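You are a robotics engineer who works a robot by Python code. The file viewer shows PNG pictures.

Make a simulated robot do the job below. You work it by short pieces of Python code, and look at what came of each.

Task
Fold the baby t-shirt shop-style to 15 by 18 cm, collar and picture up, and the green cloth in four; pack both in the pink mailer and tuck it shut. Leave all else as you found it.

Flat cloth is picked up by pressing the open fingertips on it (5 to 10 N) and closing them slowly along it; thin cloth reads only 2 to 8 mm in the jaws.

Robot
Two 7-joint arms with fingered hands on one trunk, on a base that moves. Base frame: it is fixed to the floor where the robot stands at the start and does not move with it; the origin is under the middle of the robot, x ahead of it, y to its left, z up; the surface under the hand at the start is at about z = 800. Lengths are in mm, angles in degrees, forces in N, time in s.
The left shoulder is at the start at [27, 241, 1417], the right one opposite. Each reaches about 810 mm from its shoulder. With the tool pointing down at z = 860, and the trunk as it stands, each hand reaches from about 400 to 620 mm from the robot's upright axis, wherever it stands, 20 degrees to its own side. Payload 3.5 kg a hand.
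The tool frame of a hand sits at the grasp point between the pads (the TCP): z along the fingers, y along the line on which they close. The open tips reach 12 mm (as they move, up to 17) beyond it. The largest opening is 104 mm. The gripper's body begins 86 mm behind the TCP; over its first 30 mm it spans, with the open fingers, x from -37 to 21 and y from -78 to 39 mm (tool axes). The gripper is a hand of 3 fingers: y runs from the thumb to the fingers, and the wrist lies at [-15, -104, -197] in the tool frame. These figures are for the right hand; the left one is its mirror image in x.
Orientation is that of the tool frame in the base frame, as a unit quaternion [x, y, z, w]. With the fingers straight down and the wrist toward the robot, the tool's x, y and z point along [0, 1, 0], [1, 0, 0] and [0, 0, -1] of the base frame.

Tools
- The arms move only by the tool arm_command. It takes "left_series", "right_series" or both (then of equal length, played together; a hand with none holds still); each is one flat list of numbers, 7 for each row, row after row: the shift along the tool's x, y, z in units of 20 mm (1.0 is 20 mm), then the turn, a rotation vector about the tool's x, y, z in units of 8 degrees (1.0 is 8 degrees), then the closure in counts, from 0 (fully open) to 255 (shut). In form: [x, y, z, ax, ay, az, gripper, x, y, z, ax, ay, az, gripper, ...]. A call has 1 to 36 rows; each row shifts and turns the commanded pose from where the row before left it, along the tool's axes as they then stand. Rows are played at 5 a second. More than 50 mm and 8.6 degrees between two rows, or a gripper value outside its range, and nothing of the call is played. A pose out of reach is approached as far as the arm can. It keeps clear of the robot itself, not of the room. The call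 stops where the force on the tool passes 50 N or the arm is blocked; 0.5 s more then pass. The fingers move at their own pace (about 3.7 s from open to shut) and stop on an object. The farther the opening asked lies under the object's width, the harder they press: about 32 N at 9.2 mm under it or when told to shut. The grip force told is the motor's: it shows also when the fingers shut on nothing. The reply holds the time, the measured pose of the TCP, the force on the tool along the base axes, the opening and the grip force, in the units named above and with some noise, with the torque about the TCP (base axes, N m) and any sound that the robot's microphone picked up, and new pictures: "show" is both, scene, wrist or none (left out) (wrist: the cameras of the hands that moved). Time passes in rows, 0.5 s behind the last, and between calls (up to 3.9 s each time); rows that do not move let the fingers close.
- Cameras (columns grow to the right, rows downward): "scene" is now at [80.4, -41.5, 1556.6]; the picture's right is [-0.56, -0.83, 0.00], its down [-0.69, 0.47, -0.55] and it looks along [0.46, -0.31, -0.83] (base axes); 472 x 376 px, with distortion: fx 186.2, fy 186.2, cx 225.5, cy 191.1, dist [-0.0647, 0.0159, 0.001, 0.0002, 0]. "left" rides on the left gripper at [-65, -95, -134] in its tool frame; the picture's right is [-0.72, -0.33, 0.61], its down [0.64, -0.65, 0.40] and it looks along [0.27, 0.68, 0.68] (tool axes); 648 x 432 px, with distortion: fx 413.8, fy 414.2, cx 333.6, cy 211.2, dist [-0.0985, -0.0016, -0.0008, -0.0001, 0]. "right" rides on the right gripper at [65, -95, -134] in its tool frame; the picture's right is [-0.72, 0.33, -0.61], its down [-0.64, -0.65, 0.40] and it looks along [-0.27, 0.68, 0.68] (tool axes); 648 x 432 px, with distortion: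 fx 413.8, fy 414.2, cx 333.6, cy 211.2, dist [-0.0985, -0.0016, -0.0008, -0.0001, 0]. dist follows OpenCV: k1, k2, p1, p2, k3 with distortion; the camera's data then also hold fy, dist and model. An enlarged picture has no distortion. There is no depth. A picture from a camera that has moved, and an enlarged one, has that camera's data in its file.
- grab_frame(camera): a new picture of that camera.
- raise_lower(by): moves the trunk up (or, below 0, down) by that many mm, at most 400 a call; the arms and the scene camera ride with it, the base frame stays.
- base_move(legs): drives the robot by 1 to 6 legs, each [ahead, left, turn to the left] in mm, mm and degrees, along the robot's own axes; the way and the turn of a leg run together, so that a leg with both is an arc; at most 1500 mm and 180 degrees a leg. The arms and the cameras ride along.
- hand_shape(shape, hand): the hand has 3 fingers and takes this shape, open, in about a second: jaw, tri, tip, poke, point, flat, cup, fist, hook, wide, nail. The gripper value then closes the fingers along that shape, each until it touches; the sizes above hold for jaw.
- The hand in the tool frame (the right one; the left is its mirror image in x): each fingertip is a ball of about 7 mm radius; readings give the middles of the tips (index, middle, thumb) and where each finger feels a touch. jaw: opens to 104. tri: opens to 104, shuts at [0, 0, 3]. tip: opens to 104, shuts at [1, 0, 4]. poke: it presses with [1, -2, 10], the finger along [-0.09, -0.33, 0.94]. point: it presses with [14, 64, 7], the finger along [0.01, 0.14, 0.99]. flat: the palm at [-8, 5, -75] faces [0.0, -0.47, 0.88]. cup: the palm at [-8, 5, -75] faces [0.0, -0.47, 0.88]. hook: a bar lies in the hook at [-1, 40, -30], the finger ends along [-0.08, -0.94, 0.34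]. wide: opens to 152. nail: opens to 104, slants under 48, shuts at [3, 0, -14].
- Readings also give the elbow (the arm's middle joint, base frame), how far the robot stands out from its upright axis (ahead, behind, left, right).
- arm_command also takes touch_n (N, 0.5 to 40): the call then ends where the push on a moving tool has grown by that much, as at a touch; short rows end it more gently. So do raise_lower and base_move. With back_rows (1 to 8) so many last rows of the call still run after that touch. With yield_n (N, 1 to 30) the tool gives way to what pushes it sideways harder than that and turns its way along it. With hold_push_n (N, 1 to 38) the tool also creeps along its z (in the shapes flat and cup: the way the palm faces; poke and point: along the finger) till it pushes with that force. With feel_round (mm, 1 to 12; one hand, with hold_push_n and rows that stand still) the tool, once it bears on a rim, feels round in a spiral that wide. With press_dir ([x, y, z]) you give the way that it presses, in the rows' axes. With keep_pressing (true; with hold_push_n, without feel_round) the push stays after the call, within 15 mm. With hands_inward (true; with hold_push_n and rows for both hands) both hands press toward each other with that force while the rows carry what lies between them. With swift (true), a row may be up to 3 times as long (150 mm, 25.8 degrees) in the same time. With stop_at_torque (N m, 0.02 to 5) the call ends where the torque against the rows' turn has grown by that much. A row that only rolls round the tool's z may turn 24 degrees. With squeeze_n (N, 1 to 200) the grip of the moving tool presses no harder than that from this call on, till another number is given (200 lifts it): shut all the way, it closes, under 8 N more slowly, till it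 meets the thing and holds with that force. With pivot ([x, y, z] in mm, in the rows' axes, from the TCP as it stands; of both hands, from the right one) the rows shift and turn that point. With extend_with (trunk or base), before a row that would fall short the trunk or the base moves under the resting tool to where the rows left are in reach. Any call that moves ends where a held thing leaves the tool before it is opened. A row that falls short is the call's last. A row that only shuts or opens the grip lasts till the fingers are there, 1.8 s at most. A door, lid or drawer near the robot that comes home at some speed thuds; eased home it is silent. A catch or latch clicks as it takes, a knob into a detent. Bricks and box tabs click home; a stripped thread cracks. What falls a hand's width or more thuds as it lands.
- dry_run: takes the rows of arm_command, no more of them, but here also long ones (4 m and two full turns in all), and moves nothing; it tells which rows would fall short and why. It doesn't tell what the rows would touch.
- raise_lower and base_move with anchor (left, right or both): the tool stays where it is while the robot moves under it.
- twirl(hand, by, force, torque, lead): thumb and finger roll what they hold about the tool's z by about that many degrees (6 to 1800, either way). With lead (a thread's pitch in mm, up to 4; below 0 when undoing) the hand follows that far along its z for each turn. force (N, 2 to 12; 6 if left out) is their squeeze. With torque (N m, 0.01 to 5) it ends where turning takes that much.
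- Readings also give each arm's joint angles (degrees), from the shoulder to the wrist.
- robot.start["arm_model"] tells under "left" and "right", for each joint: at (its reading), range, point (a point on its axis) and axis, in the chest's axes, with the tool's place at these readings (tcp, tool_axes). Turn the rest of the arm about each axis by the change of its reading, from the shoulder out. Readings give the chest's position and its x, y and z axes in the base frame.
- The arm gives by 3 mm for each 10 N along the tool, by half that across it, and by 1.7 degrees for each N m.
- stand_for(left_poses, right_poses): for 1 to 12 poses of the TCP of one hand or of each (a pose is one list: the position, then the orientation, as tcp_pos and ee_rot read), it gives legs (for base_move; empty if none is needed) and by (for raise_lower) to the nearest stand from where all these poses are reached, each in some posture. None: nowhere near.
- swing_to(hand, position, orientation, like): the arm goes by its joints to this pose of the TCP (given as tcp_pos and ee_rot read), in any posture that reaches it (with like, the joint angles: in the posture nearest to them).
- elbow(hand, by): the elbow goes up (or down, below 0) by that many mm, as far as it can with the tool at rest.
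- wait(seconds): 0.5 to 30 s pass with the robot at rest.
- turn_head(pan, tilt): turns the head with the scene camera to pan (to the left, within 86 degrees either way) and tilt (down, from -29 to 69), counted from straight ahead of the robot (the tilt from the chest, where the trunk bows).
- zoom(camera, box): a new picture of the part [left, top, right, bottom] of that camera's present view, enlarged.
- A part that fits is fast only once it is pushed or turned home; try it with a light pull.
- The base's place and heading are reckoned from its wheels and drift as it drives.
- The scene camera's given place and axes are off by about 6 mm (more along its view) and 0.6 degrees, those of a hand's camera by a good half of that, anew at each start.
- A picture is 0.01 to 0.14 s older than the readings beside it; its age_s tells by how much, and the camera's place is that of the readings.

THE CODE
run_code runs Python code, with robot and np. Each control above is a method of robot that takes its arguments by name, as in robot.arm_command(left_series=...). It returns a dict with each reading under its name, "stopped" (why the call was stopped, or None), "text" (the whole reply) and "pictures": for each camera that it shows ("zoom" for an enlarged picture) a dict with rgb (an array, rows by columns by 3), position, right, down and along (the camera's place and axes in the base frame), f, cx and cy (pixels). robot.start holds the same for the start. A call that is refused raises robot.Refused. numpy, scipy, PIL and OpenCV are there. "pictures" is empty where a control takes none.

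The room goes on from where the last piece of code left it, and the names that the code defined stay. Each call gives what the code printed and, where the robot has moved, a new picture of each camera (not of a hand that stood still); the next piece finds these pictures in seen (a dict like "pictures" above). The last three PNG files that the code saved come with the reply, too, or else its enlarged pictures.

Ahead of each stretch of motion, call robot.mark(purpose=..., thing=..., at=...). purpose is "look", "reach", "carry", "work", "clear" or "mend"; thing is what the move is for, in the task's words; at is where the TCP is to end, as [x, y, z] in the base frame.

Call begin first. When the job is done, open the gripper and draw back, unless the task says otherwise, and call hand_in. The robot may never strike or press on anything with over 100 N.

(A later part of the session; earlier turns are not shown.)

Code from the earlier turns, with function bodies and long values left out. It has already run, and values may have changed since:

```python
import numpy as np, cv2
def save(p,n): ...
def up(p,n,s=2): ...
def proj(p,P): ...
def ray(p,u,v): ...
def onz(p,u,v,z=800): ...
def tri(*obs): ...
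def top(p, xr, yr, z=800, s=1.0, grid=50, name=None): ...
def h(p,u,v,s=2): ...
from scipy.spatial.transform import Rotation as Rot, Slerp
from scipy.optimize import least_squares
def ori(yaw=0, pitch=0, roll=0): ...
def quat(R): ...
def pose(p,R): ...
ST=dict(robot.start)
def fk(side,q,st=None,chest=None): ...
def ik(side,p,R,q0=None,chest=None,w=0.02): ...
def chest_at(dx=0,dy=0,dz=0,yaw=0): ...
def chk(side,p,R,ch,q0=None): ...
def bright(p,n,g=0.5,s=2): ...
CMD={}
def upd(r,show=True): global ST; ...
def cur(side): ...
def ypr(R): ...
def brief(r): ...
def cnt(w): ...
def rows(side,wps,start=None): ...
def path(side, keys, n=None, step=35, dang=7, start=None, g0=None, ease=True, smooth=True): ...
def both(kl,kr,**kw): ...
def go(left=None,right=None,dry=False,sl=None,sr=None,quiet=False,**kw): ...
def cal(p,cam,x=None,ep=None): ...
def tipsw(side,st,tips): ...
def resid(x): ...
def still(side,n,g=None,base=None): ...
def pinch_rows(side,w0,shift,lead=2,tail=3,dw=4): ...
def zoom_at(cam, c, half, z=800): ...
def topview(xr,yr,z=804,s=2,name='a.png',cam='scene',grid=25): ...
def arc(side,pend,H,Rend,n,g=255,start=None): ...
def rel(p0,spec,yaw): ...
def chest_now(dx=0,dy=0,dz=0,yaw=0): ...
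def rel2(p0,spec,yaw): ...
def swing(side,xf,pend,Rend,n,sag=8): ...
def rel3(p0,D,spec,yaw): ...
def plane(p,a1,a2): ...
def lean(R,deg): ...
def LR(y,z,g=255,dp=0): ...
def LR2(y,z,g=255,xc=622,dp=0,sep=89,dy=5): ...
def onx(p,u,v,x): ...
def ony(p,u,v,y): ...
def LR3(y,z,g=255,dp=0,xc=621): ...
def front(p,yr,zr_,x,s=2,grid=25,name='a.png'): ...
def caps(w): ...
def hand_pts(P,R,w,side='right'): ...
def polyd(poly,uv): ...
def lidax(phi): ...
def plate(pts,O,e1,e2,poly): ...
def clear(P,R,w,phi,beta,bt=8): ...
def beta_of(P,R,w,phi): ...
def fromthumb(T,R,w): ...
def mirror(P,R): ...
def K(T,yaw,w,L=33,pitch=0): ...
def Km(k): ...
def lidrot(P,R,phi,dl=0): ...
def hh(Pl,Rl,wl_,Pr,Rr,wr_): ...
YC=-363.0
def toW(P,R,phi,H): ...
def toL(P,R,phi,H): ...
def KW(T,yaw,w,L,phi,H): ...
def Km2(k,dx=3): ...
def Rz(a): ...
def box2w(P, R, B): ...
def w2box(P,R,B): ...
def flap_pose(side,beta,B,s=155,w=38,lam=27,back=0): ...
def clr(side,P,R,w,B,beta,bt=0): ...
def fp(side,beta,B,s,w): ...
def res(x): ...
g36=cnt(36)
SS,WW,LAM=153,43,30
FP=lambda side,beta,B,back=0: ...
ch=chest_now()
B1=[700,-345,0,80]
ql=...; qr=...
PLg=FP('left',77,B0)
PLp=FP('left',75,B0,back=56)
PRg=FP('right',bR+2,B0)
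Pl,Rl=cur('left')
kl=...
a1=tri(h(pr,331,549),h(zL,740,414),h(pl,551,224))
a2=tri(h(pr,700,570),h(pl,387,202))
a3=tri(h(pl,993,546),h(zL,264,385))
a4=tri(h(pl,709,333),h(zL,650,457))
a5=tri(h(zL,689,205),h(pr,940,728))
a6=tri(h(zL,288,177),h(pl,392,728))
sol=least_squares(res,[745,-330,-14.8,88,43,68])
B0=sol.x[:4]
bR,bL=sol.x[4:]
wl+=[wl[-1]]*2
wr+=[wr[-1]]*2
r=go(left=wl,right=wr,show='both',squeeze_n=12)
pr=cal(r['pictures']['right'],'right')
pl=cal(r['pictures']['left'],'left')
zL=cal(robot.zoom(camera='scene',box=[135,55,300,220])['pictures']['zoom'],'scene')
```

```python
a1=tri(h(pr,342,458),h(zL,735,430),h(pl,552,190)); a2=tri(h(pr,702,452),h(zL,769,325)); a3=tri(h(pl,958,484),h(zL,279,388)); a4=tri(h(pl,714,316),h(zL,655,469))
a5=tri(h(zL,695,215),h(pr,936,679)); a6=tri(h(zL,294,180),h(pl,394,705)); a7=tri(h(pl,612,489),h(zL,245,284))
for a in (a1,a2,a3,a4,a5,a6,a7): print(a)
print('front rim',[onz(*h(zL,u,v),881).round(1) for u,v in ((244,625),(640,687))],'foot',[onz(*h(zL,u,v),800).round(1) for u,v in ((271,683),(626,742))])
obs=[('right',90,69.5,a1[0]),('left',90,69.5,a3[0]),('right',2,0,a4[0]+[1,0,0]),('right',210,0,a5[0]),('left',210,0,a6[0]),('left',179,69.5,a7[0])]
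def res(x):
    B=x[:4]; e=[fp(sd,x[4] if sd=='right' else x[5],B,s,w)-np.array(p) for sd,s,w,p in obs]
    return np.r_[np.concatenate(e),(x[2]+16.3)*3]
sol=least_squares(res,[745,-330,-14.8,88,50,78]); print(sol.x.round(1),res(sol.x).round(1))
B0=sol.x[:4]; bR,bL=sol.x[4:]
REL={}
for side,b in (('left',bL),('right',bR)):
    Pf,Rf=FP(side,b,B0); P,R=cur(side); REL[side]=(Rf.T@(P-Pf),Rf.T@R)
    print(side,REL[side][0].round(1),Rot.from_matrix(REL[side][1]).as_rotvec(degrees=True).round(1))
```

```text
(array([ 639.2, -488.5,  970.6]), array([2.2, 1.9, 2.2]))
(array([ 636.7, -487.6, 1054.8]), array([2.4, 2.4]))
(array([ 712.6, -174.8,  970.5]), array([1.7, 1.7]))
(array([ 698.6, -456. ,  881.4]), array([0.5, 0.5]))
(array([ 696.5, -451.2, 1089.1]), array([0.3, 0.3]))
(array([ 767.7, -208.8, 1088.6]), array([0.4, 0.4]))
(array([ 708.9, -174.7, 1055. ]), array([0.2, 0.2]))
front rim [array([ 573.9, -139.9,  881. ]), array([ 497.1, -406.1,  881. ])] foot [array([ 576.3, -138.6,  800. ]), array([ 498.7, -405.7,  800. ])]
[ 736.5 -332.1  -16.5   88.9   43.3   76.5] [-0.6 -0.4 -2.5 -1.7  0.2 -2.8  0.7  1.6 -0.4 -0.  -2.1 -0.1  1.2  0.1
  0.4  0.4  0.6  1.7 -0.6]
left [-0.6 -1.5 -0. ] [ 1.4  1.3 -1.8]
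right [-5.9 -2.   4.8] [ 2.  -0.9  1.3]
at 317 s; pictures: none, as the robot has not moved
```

```python
def HP(side,beta,B):
    Pf,Rf=FP(side,beta,B); return Pf+Rf@REL[side][0],Rf@REL[side][1]
from scipy.interpolate import PchipInterpolator
def boxpath(states,n,g=255):
    S=np.array(states,float); T=np.linspace(0,1,len(S)); f=PchipInterpolator(T,S)
    s=np.arange(1,n+1)/n; s=0.6*s+0.4*(0.5-0.5*np.cos(np.pi*s))
    X=f(s); return [(*HP('left',x[5],x[:4]),g) for x in X],[(*HP('right',x[4],x[:4]),g) for x in X]
S0=list(B0)+[bR,bL]
S1=[712,-339,-7,84,74,88]; S2=[698,-345,0,76,95,94]; S3=[694,-345,0,62,96,95]
wl,wr=boxpath([S0,S1,S2,S3],21)
print(wl[-1][0].round(0),wr[-1][0].round(0))
go(left=wl,right=wr,dry=True)
robot.mark(purpose='work',thing='pink mailer',at=((wl[-1][0]+wr[-1][0])/2).round(0).tolist())
r=go(left=wl,right=wr,show='both')
pr=cal(r['pictures']['right'],'right'); pl=cal(r['pictures']['left'],'left'); up(pr,'r.png',2); up(pl,'l.png',2)
zL=cal(robot.zoom(camera='scene',box=[145,70,320,235])['pictures']['zoom'],'scene'); up(zL,'z.png',2)
```

```text
[ 584. -220.  993.] [ 591. -471.  996.]
every row is in reach
left fingertips at the last pose, as now bent (base frame): [[585.0, -227.0, 987.0], [593.0, -228.0, 1001.0], [584.0, -214.0, 990.0]]
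right fingertips at the last pose, as now bent (base frame): [[592.0, -461.0, 990.0], [602.0, -461.0, 1004.0], [591.0, -475.0, 994.0]]
t 321.9 stopped: None
  left [583.3, -219.0, 992.9] ypr [-83.7, 3.1, 59.4] F [0.2, 2.1, -0.4] w 6.1 gf 11.9 q [57, 46, -68, 133, 12, -54, -12] elb [333.0, 138.0, 1056.0]
  right [591.4, -470.9, 995.8] ypr [82.5, 2.6, -58.8] F [1.5, -4.0, 3.8] w 6.9 gf 12.2 q [55, 63, -63, 132, 23, -38, -17] elb [271.0, -797.0, 1100.0]
  > left_touch: [[-5.7, 3.0, 2.7], [10.3, 2.0, 1.8], [-1.3, -1.1, 2.8]]
  > right_touch: [[4.8, 1.6, 2.8], [-11.9, 6.0, 3.7], [2.0, -1.2, 0.7]]
  > left joints allow a turn about the tool's z of: [240.0, -110.0]
  > right joints allow a turn about the tool's z of: [110.0, -220.0]
at 322 s; pictures: scene, right, left, r.png, l.png, z.png
```

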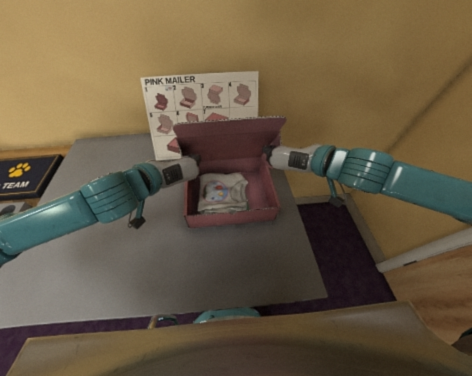

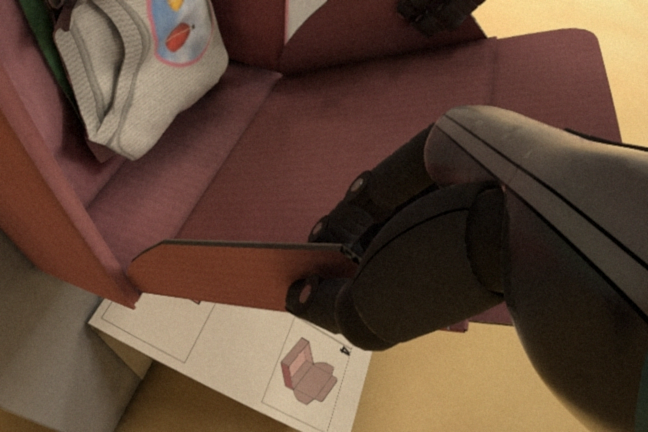

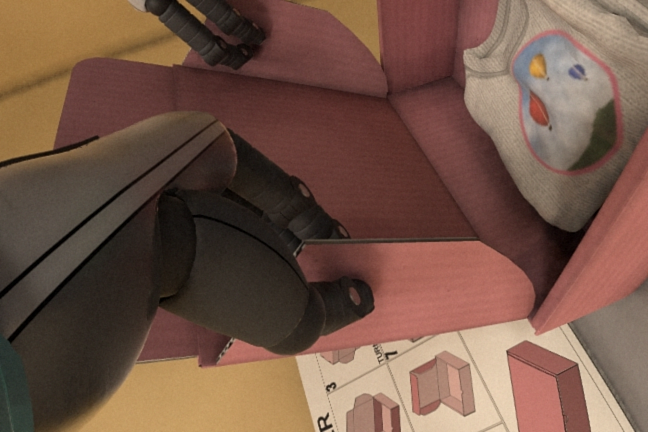

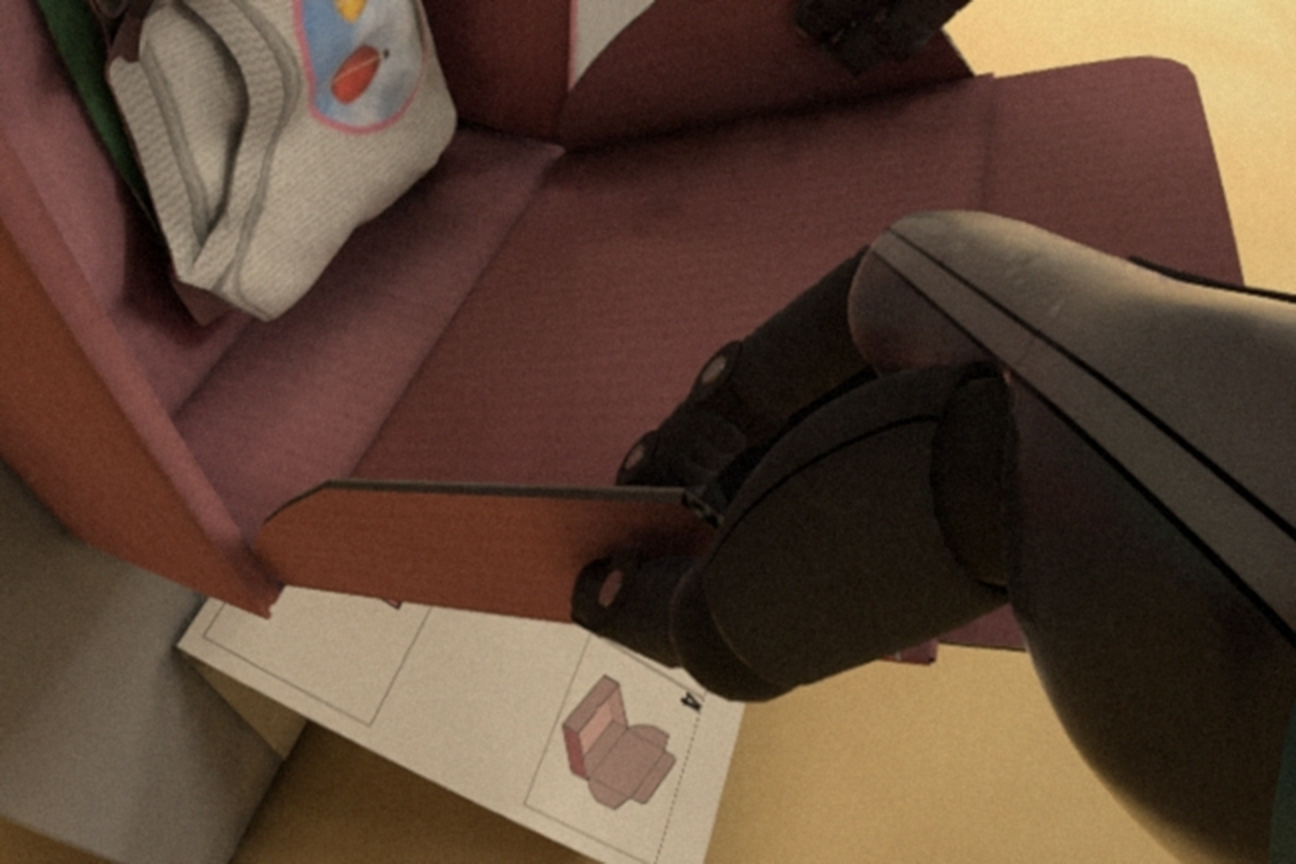

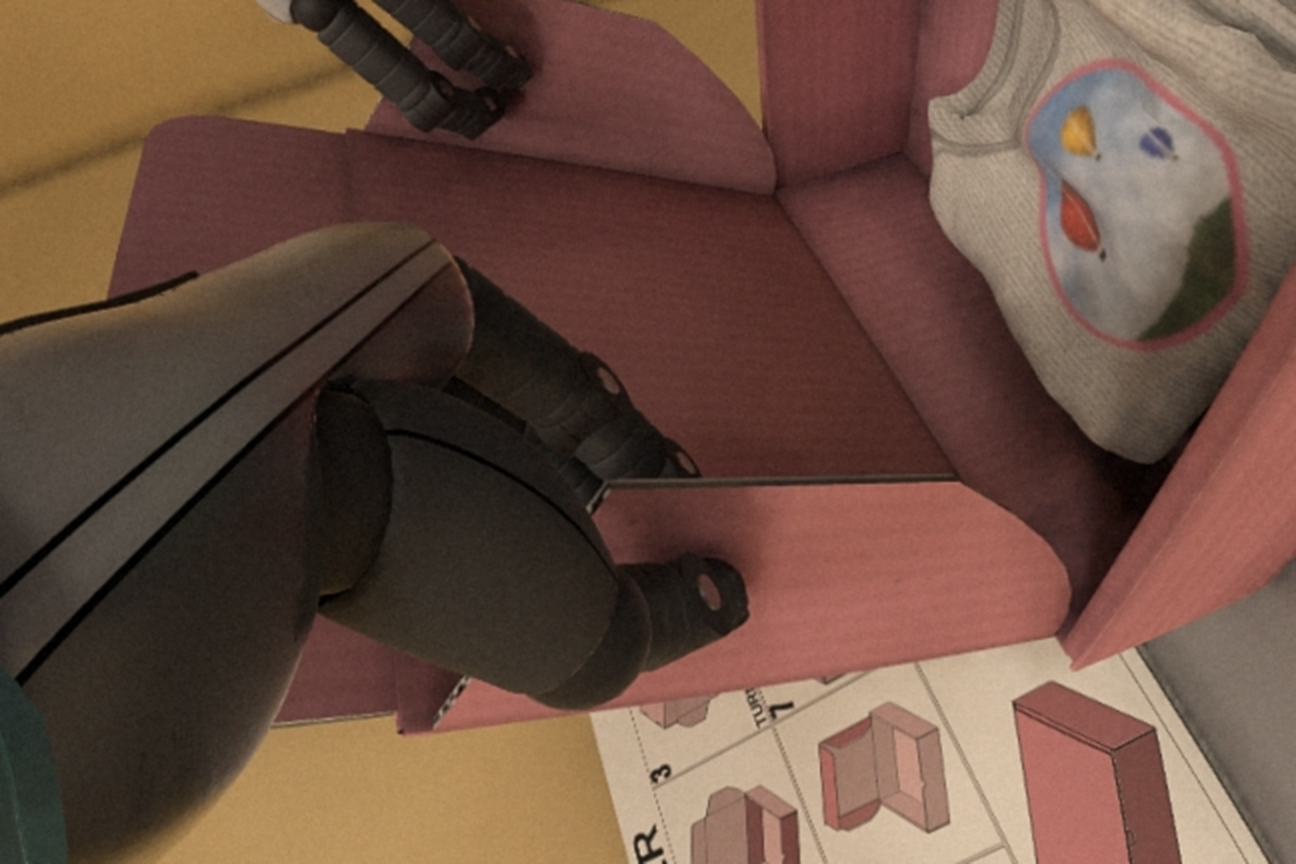

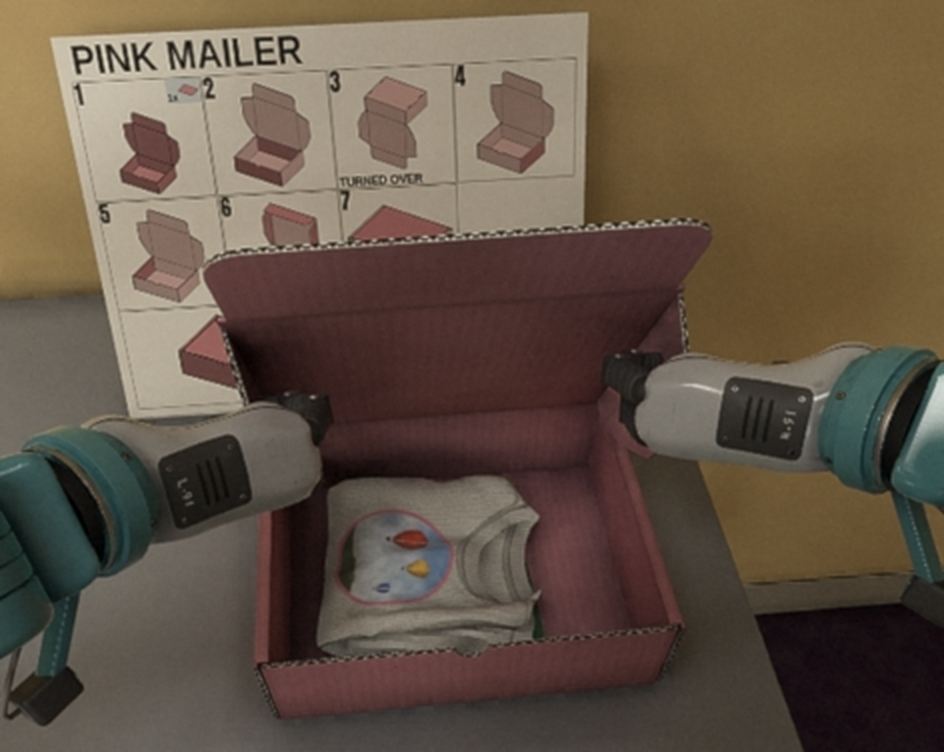

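```python
a1=tri(h(pr,328,482),h(zL,648,457),h(pl,655,22)); a1b=tri(h(pr,328,482),h(pl,655,22)); a4=tri(h(pl,776,194),h(zL,600,403)); a5=tri(h(zL,684,288),h(pr,936,660),h(pl,347,129)); a6=tri(h(zL,218,319),h(pl,399,732),h(pr,993,73))
for a in (a1,a1b,a4,a5,a6): print(a)
print('front rim',[onz(*h(zL,u,v),881).round(1) for u,v in ((255,665),(685,625))],'foot',[onz(*h(zL,u,v),800).round(1) for u,v in ((278,716),(658,681))])
print('L hinge',onz(*h(pr,563,151),880).round(1),onz(*h(pl,1058,636),880).round(1),'R hinge',onz(*h(pr,283,586),880).round(1))
zr=cal(robot.zoom(camera='right',box=[70,200,230,320])['pictures']['zoom'],'right'); up(zr,'r.png',2)
zl=cal(robot.zoom(camera='left',box=[440,220,600,345])['pictures']['zoom'],'left'); up(zl,'l.png',2)
zs=cal(robot.zoom(camera='scene',box=[250,135,290,200])['pictures']['zoom'],'scene'); up(zs,'z.png',2)
```

```text
(array([ 592.7, -472.8,  926.3]), array([0.5, 1. , 0.9]))
(array([ 592.2, -473.6,  926.4]), array([0.3, 0.3]))
(array([ 697.2, -468.1,  877.1]), array([0.8, 0.8]))
(array([ 595. , -466. , 1062.6]), array([0.8, 1. , 0.3]))
(array([ 594.5, -211.4, 1063. ]), array([0.8, 0.4, 0.7]))
front rim [array([ 483.4, -200.5,  881. ]), array([ 485.9, -479.6,  881. ])] foot [array([ 485.5, -201.3,  800. ]), array([ 486.7, -478.9,  800. ])]
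L hinge [ 693.1 -211.9  880. ] [ 690.8 -208.4  880. ] R hinge [ 695.3 -467.   880. ]
at 322 s; pictures: r.png, l.png, z.png
```

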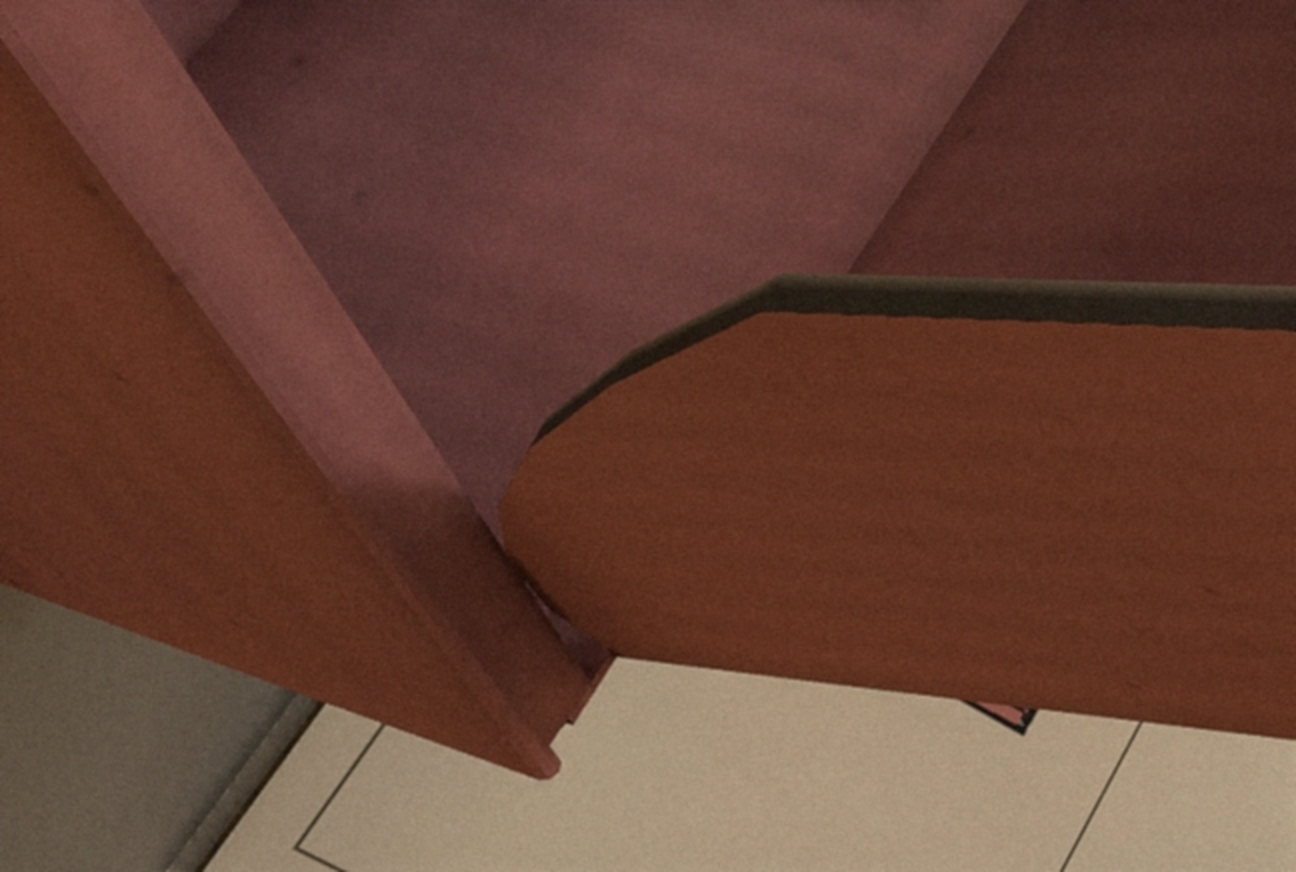

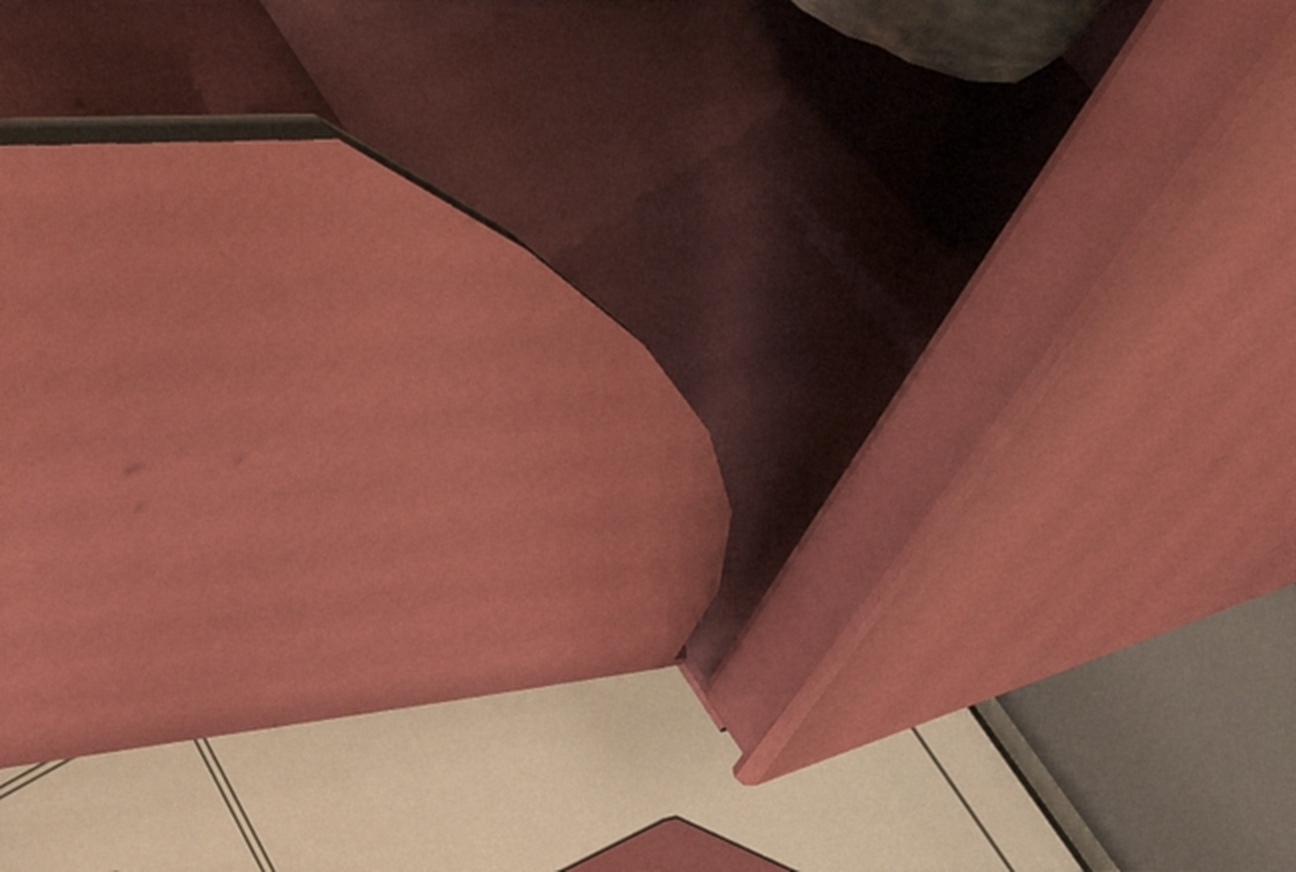

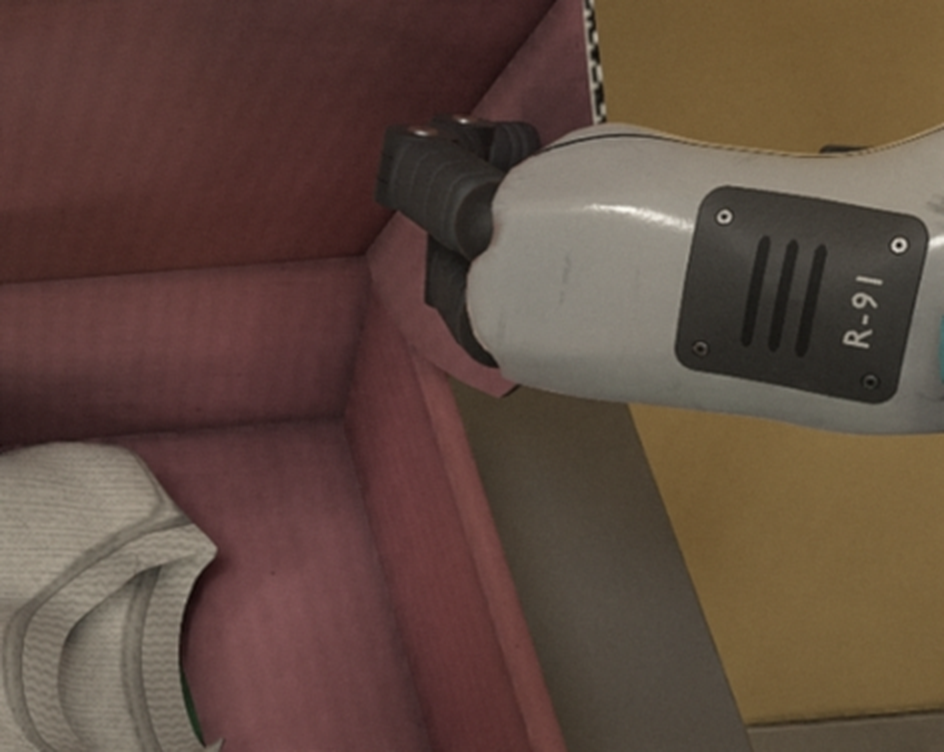

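```python
def HP2(side,bp,bo,B):
    return HP(side,bp,B)[0],HP(side,bo,B)[1]
def boxpath2(states,n,g=255):
    S=np.array(states,float); T=np.linspace(0,1,len(S)); f=PchipInterpolator(T,S)
    s=np.arange(1,n+1)/n; s=0.6*s+0.4*(0.5-0.5*np.cos(np.pi*s))
    X=f(s); return [(*HP2('left',x[6],x[7],x[:4]),g) for x in X],[(*HP2('right',x[4],x[5],x[:4]),g) for x in X]
Sa=[694,-345,0,62,96,96,95,95]; Sb=[693.5,-345,0,60,106,108,97,90]; Sc=[693,-345,0,52,110,112,98,88]
wl,wr=boxpath2([Sa,Sb,Sc],7)
print(wl[-1][0].round(0),wr[-1][0].round(0))
go(left=wl,right=wr,dry=True)
robot.mark(purpose='work',thing='pink mailer',at=((wl[-1][0]+wr[-1][0])/2).round(0).tolist())
r=go(left=wl,right=wr,show='both',squeeze_n=16)
pr=cal(r['pictures']['right'],'right'); pl=cal(r['pictures']['left'],'left'); up(pr,'r.png',2); up(pl,'l.png',2)
zL=cal(robot.zoom(camera='scene',box=[165,100,305,235])['pictures']['zoom'],'scene'); up(zL,'z.png',2)
```

```text
[ 565. -222.  973.] [ 573. -462.  978.]
every row is in reach
left fingertips at the last pose, as now bent (base frame): [[567.0, -230.0, 966.0], [572.0, -230.0, 980.0], [566.0, -217.0, 971.0]]
right fingertips at the last pose, as now bent (base frame): [[576.0, -453.0, 973.0], [583.0, -456.0, 989.0], [573.0, -467.0, 975.0]]
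t 324.1 stopped: None
  left [565.6, -221.9, 973.2] ypr [-89.5, 0.1, 69.3] F [-0.2, 3.8, 0.5] w 4.2 gf 16.2 q [50, 48, -71, 134, -4, -46, -14] elb [307.0, 149.0, 1040.0]
  right [573.0, -461.8, 977.2] ypr [69.6, 13.9, -65.9] F [0.7, -3.3, 4.2] w 5.8 gf 16.1 q [33, 54, -57, 136, -20, -50, 7] elb [244.0, -769.0, 1027.0]
  > left_touch: [[-6.7, 2.6, 2.5], [10.0, 1.2, 2.0], [-0.5, -1.4, 2.1]]
  > right_touch: [[6.1, 1.9, 2.3], [-11.6, 5.4, 4.2], [3.2, 0.5, 0.9]]
  > left joints allow a turn about the tool's z of: [200.0, -100.0]
  > right joints allow a turn about the tool's z of: [120.0, -220.0]
at 324 s; pictures: scene, right, left, r.png, l.png, z.png
```

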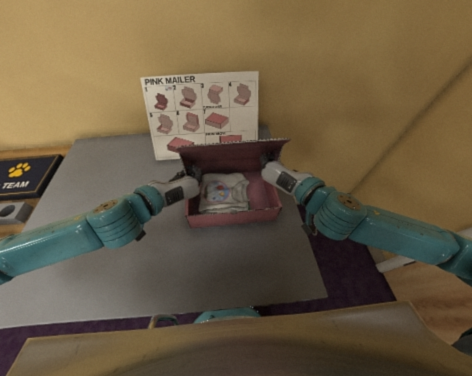

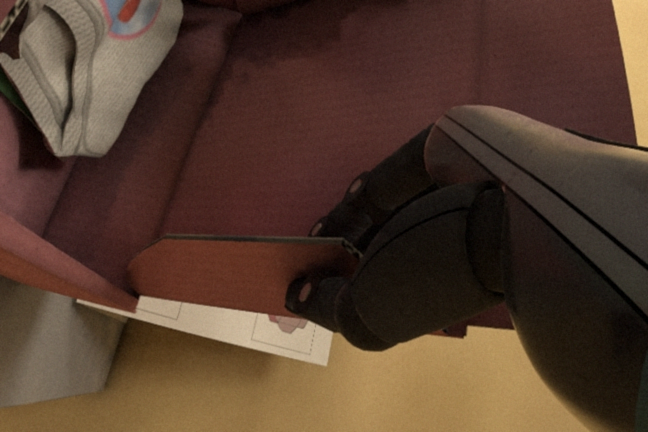

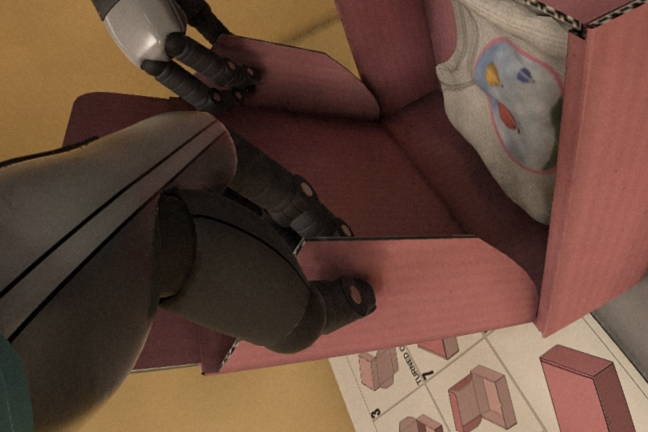

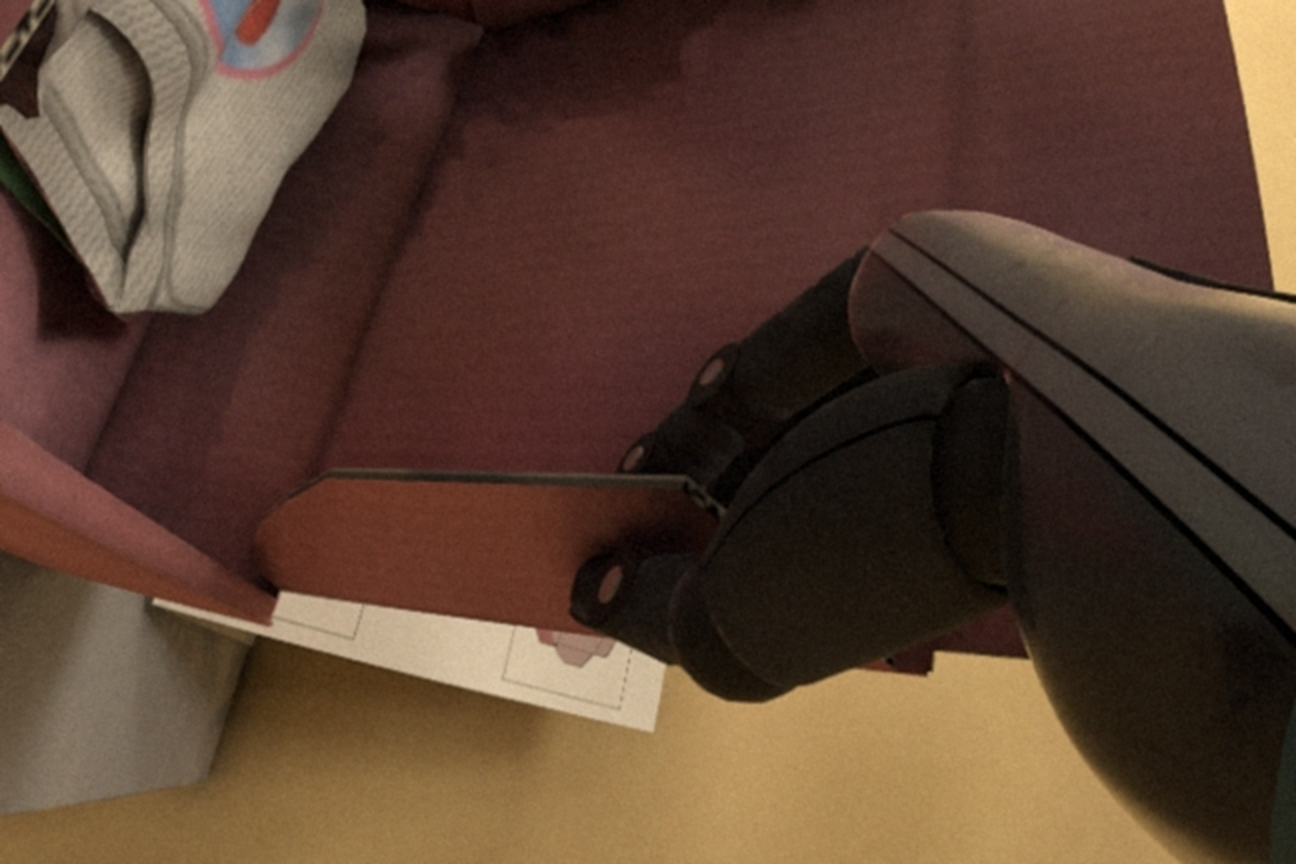

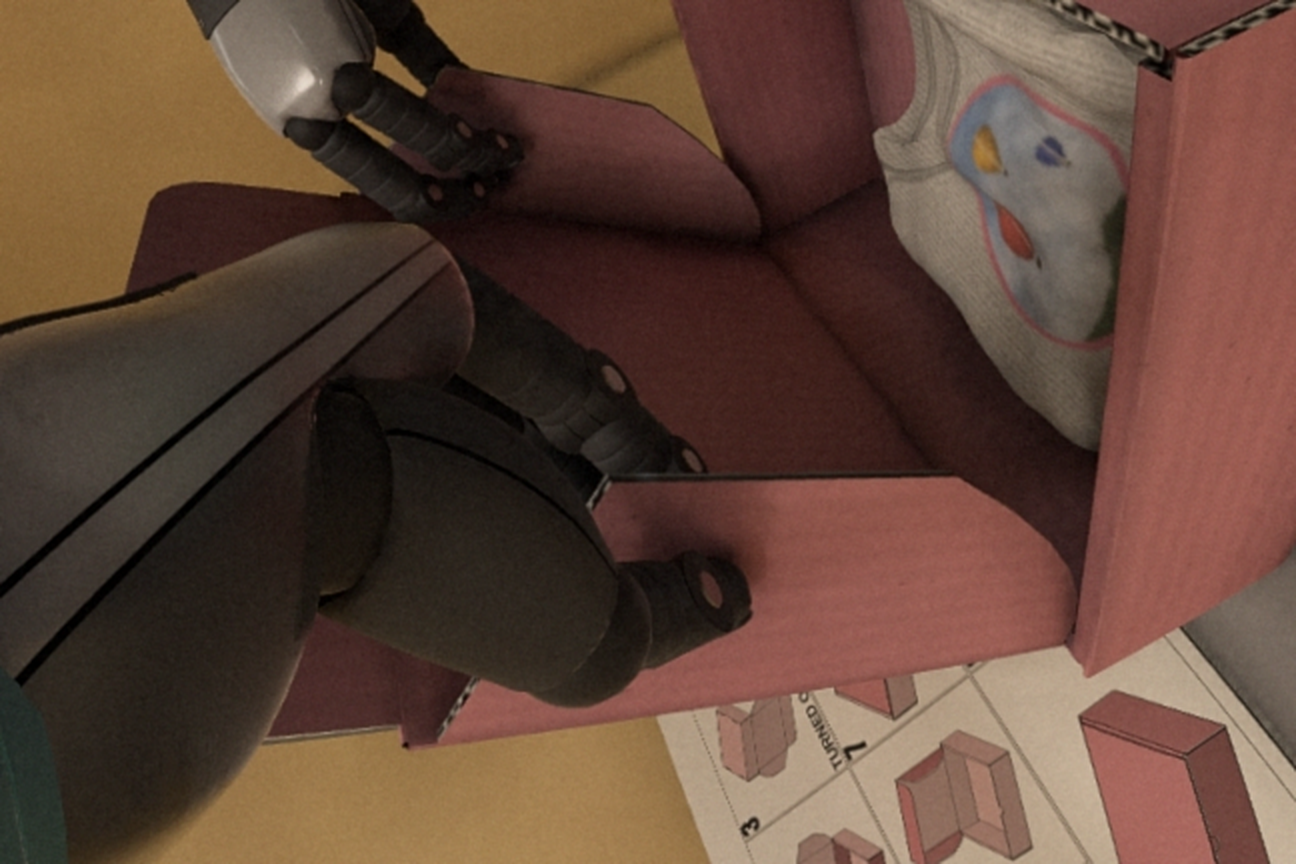

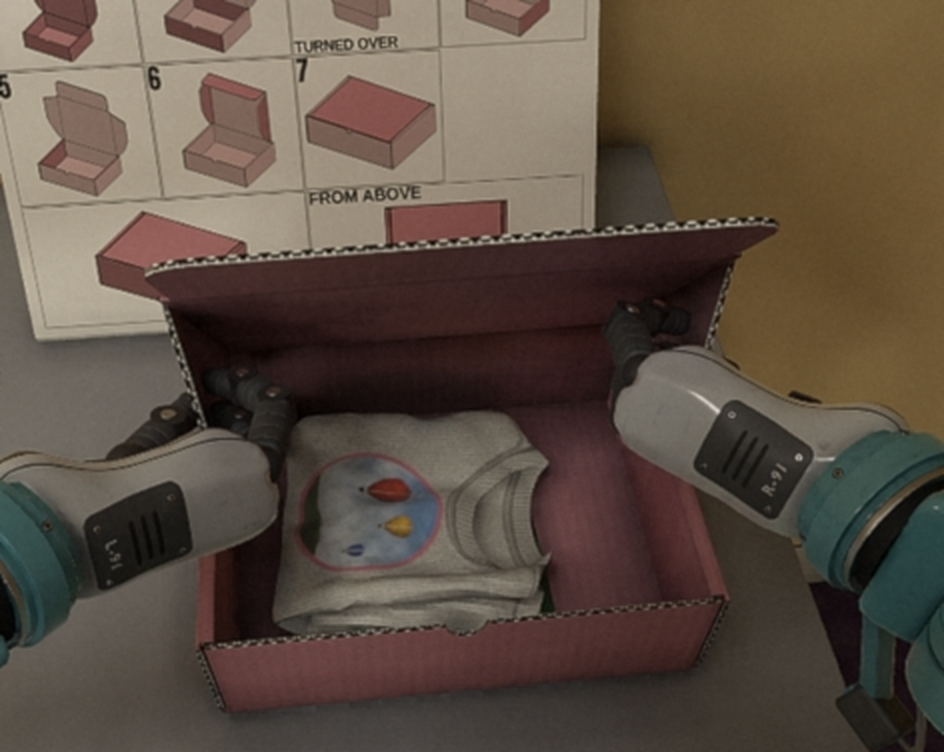

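```python
a1=tri(h(pr,327,472),h(pl,650,103)); a2=tri(h(pr,686,479),h(pl,447,67)); a5=tri(h(pr,930,674),h(pl,342,194)); a6=tri(h(zL,160,301),h(pl,405,745))
for a in (a1,a2,a5,a6): print(a)
print('front rim',[onz(*h(zL,u,v),881).round(1) for u,v in ((198,647),(728,597))],'foot',[onz(*h(zL,u,v),800).round(1) for u,v in ((222,711),(697,667))])
Sd=[692,-345,0,41,108,108,97,89]; Se=[691,-345,0,30,106,104,96,90]
wl,wr=boxpath2([Sc,Sd,Se],11)
for side,w_,cx in (('left',wl,-65),('right',wr,65)):
    P,R,_=w_[-1]; X=hand_pts(P,R,5,side); print(side,P.round(0),'lowest',{n:round(min(p[1][2]-p[2] for p in X if p[0]==n)) for n in ('idx','mid','th','body','wrist','cam')})
    print(chk(side,P.round(0),R,chest_now(),q0=ST[side+'_joint angles']))
go(left=wl,right=wr,dry=True)
```

```text
(array([ 585.5, -453. ,  908.2]), array([0.5, 0.5]))
(array([ 532.7, -452.7,  976.9]), array([0.9, 0.9]))
(array([ 565.7, -470.9, 1043. ]), array([0.3, 0.3]))
(array([ 562.8, -215. , 1042.3]), array([0.6, 0.6]))
front rim [array([ 481.8, -204.7,  881. ]), array([ 484.6, -482.2,  881. ])] foot [array([ 483.4, -203.5,  800. ]), array([ 484.8, -483.2,  800. ])]
left [ 537. -221.  918.] lowest {'idx': 897, 'mid': 920, 'th': 901, 'body': 892, 'wrist': 880, 'cam': 827}
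left [ 537. -221.  918.] q=[34.0, 46.0, -81.0, 121.0, -70.0, -43.0, 17.0] err=0.0,0.0 elbow=[261.0, 139.0, 995.0] wrist=[337.0, -121.0, 926.0]
right [ 542. -465.  925.] lowest {'idx': 912, 'mid': 930, 'th': 902, 'body': 894, 'wrist': 871, 'cam': 820}
right [ 542. -465.  925.] q=[27.0, 56.0, -74.0, 121.0, -84.0, -47.0, 42.0] err=0.0,0.0 elbow=[217.0, -772.0, 1018.0] wrist=[330.0, -537.0, 916.0]
every row is in reach
left fingertips at the last pose, as now bent (base frame): [[540.0, -228.0, 910.0], [540.0, -227.0, 928.0], [539.0, -215.0, 914.0]]
right fingertips at the last pose, as now bent (base frame): [[548.0, -456.0, 921.0], [547.0, -457.0, 938.0], [545.0, -469.0, 922.0]]
at 324 s; pictures: scene
```

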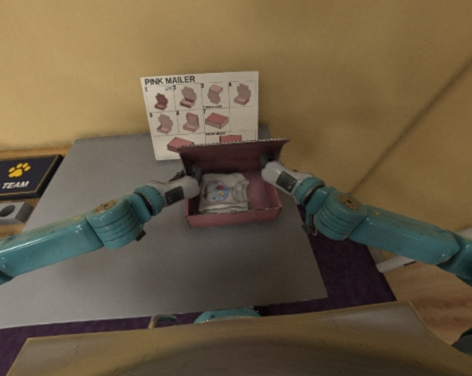

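```python
Sd=[692,-345,0,41,107,106,97,89]; Se=[691,-345,0,29.5,103,99,95,90]
wl,wr=boxpath2([Sc,Sd,Se],11)
go(left=wl,right=wr,dry=True)
robot.mark(purpose='work',thing='pink mailer',at=((wl[-1][0]+wr[-1][0])/2).round(0).tolist())
r=go(left=wl,right=wr,show='both')
pr=cal(r['pictures']['right'],'right'); pl=cal(r['pictures']['left'],'left'); up(pr,'r.png',2); up(pl,'l.png',2)
zL=cal(robot.zoom(camera='scene',box=[150,120,320,260])['pictures']['zoom'],'scene'); up(zL,'z.png',2)
```

```text
every row is in reach
left fingertips at the last pose, as now bent (base frame): [[540.0, -227.0, 908.0], [540.0, -226.0, 926.0], [539.0, -214.0, 913.0]]
right fingertips at the last pose, as now bent (base frame): [[547.0, -458.0, 919.0], [546.0, -458.0, 936.0], [544.0, -471.0, 921.0]]
t 327.1 stopped: None
  left [537.0, -219.9, 915.6] ypr [-88.7, 1.8, 91.8] F [-1.2, 3.6, -1.0] w 4.6 gf 16.3 q [16, 41, -60, 120, -73, -29, 11] elb [204.0, 124.0, 961.0]
  right [542.3, -466.4, 923.5] ypr [83.2, 9.1, -91.2] F [0.4, -2.3, 4.0] w 5.7 gf 16.1 q [11, 52, -53, 121, -90, -32, 40] elb [174.0, -763.0, 997.0]
  > left_touch: [[-4.9, 3.5, 2.8], [10.4, 2.8, 2.8], [-0.4, -0.2, 0.9]]
  > right_touch: [[6.2, 4.8, 3.1], [-10.0, 2.9, 3.1], [2.5, -0.3, 1.5]]
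  > left joints allow a turn about the tool's z of: [110.0, 0.0]
  > right joints allow a turn about the tool's z of: [170.0, 0.0]
at 327 s; pictures: scene, right, left, r.png, l.png, z.png
```

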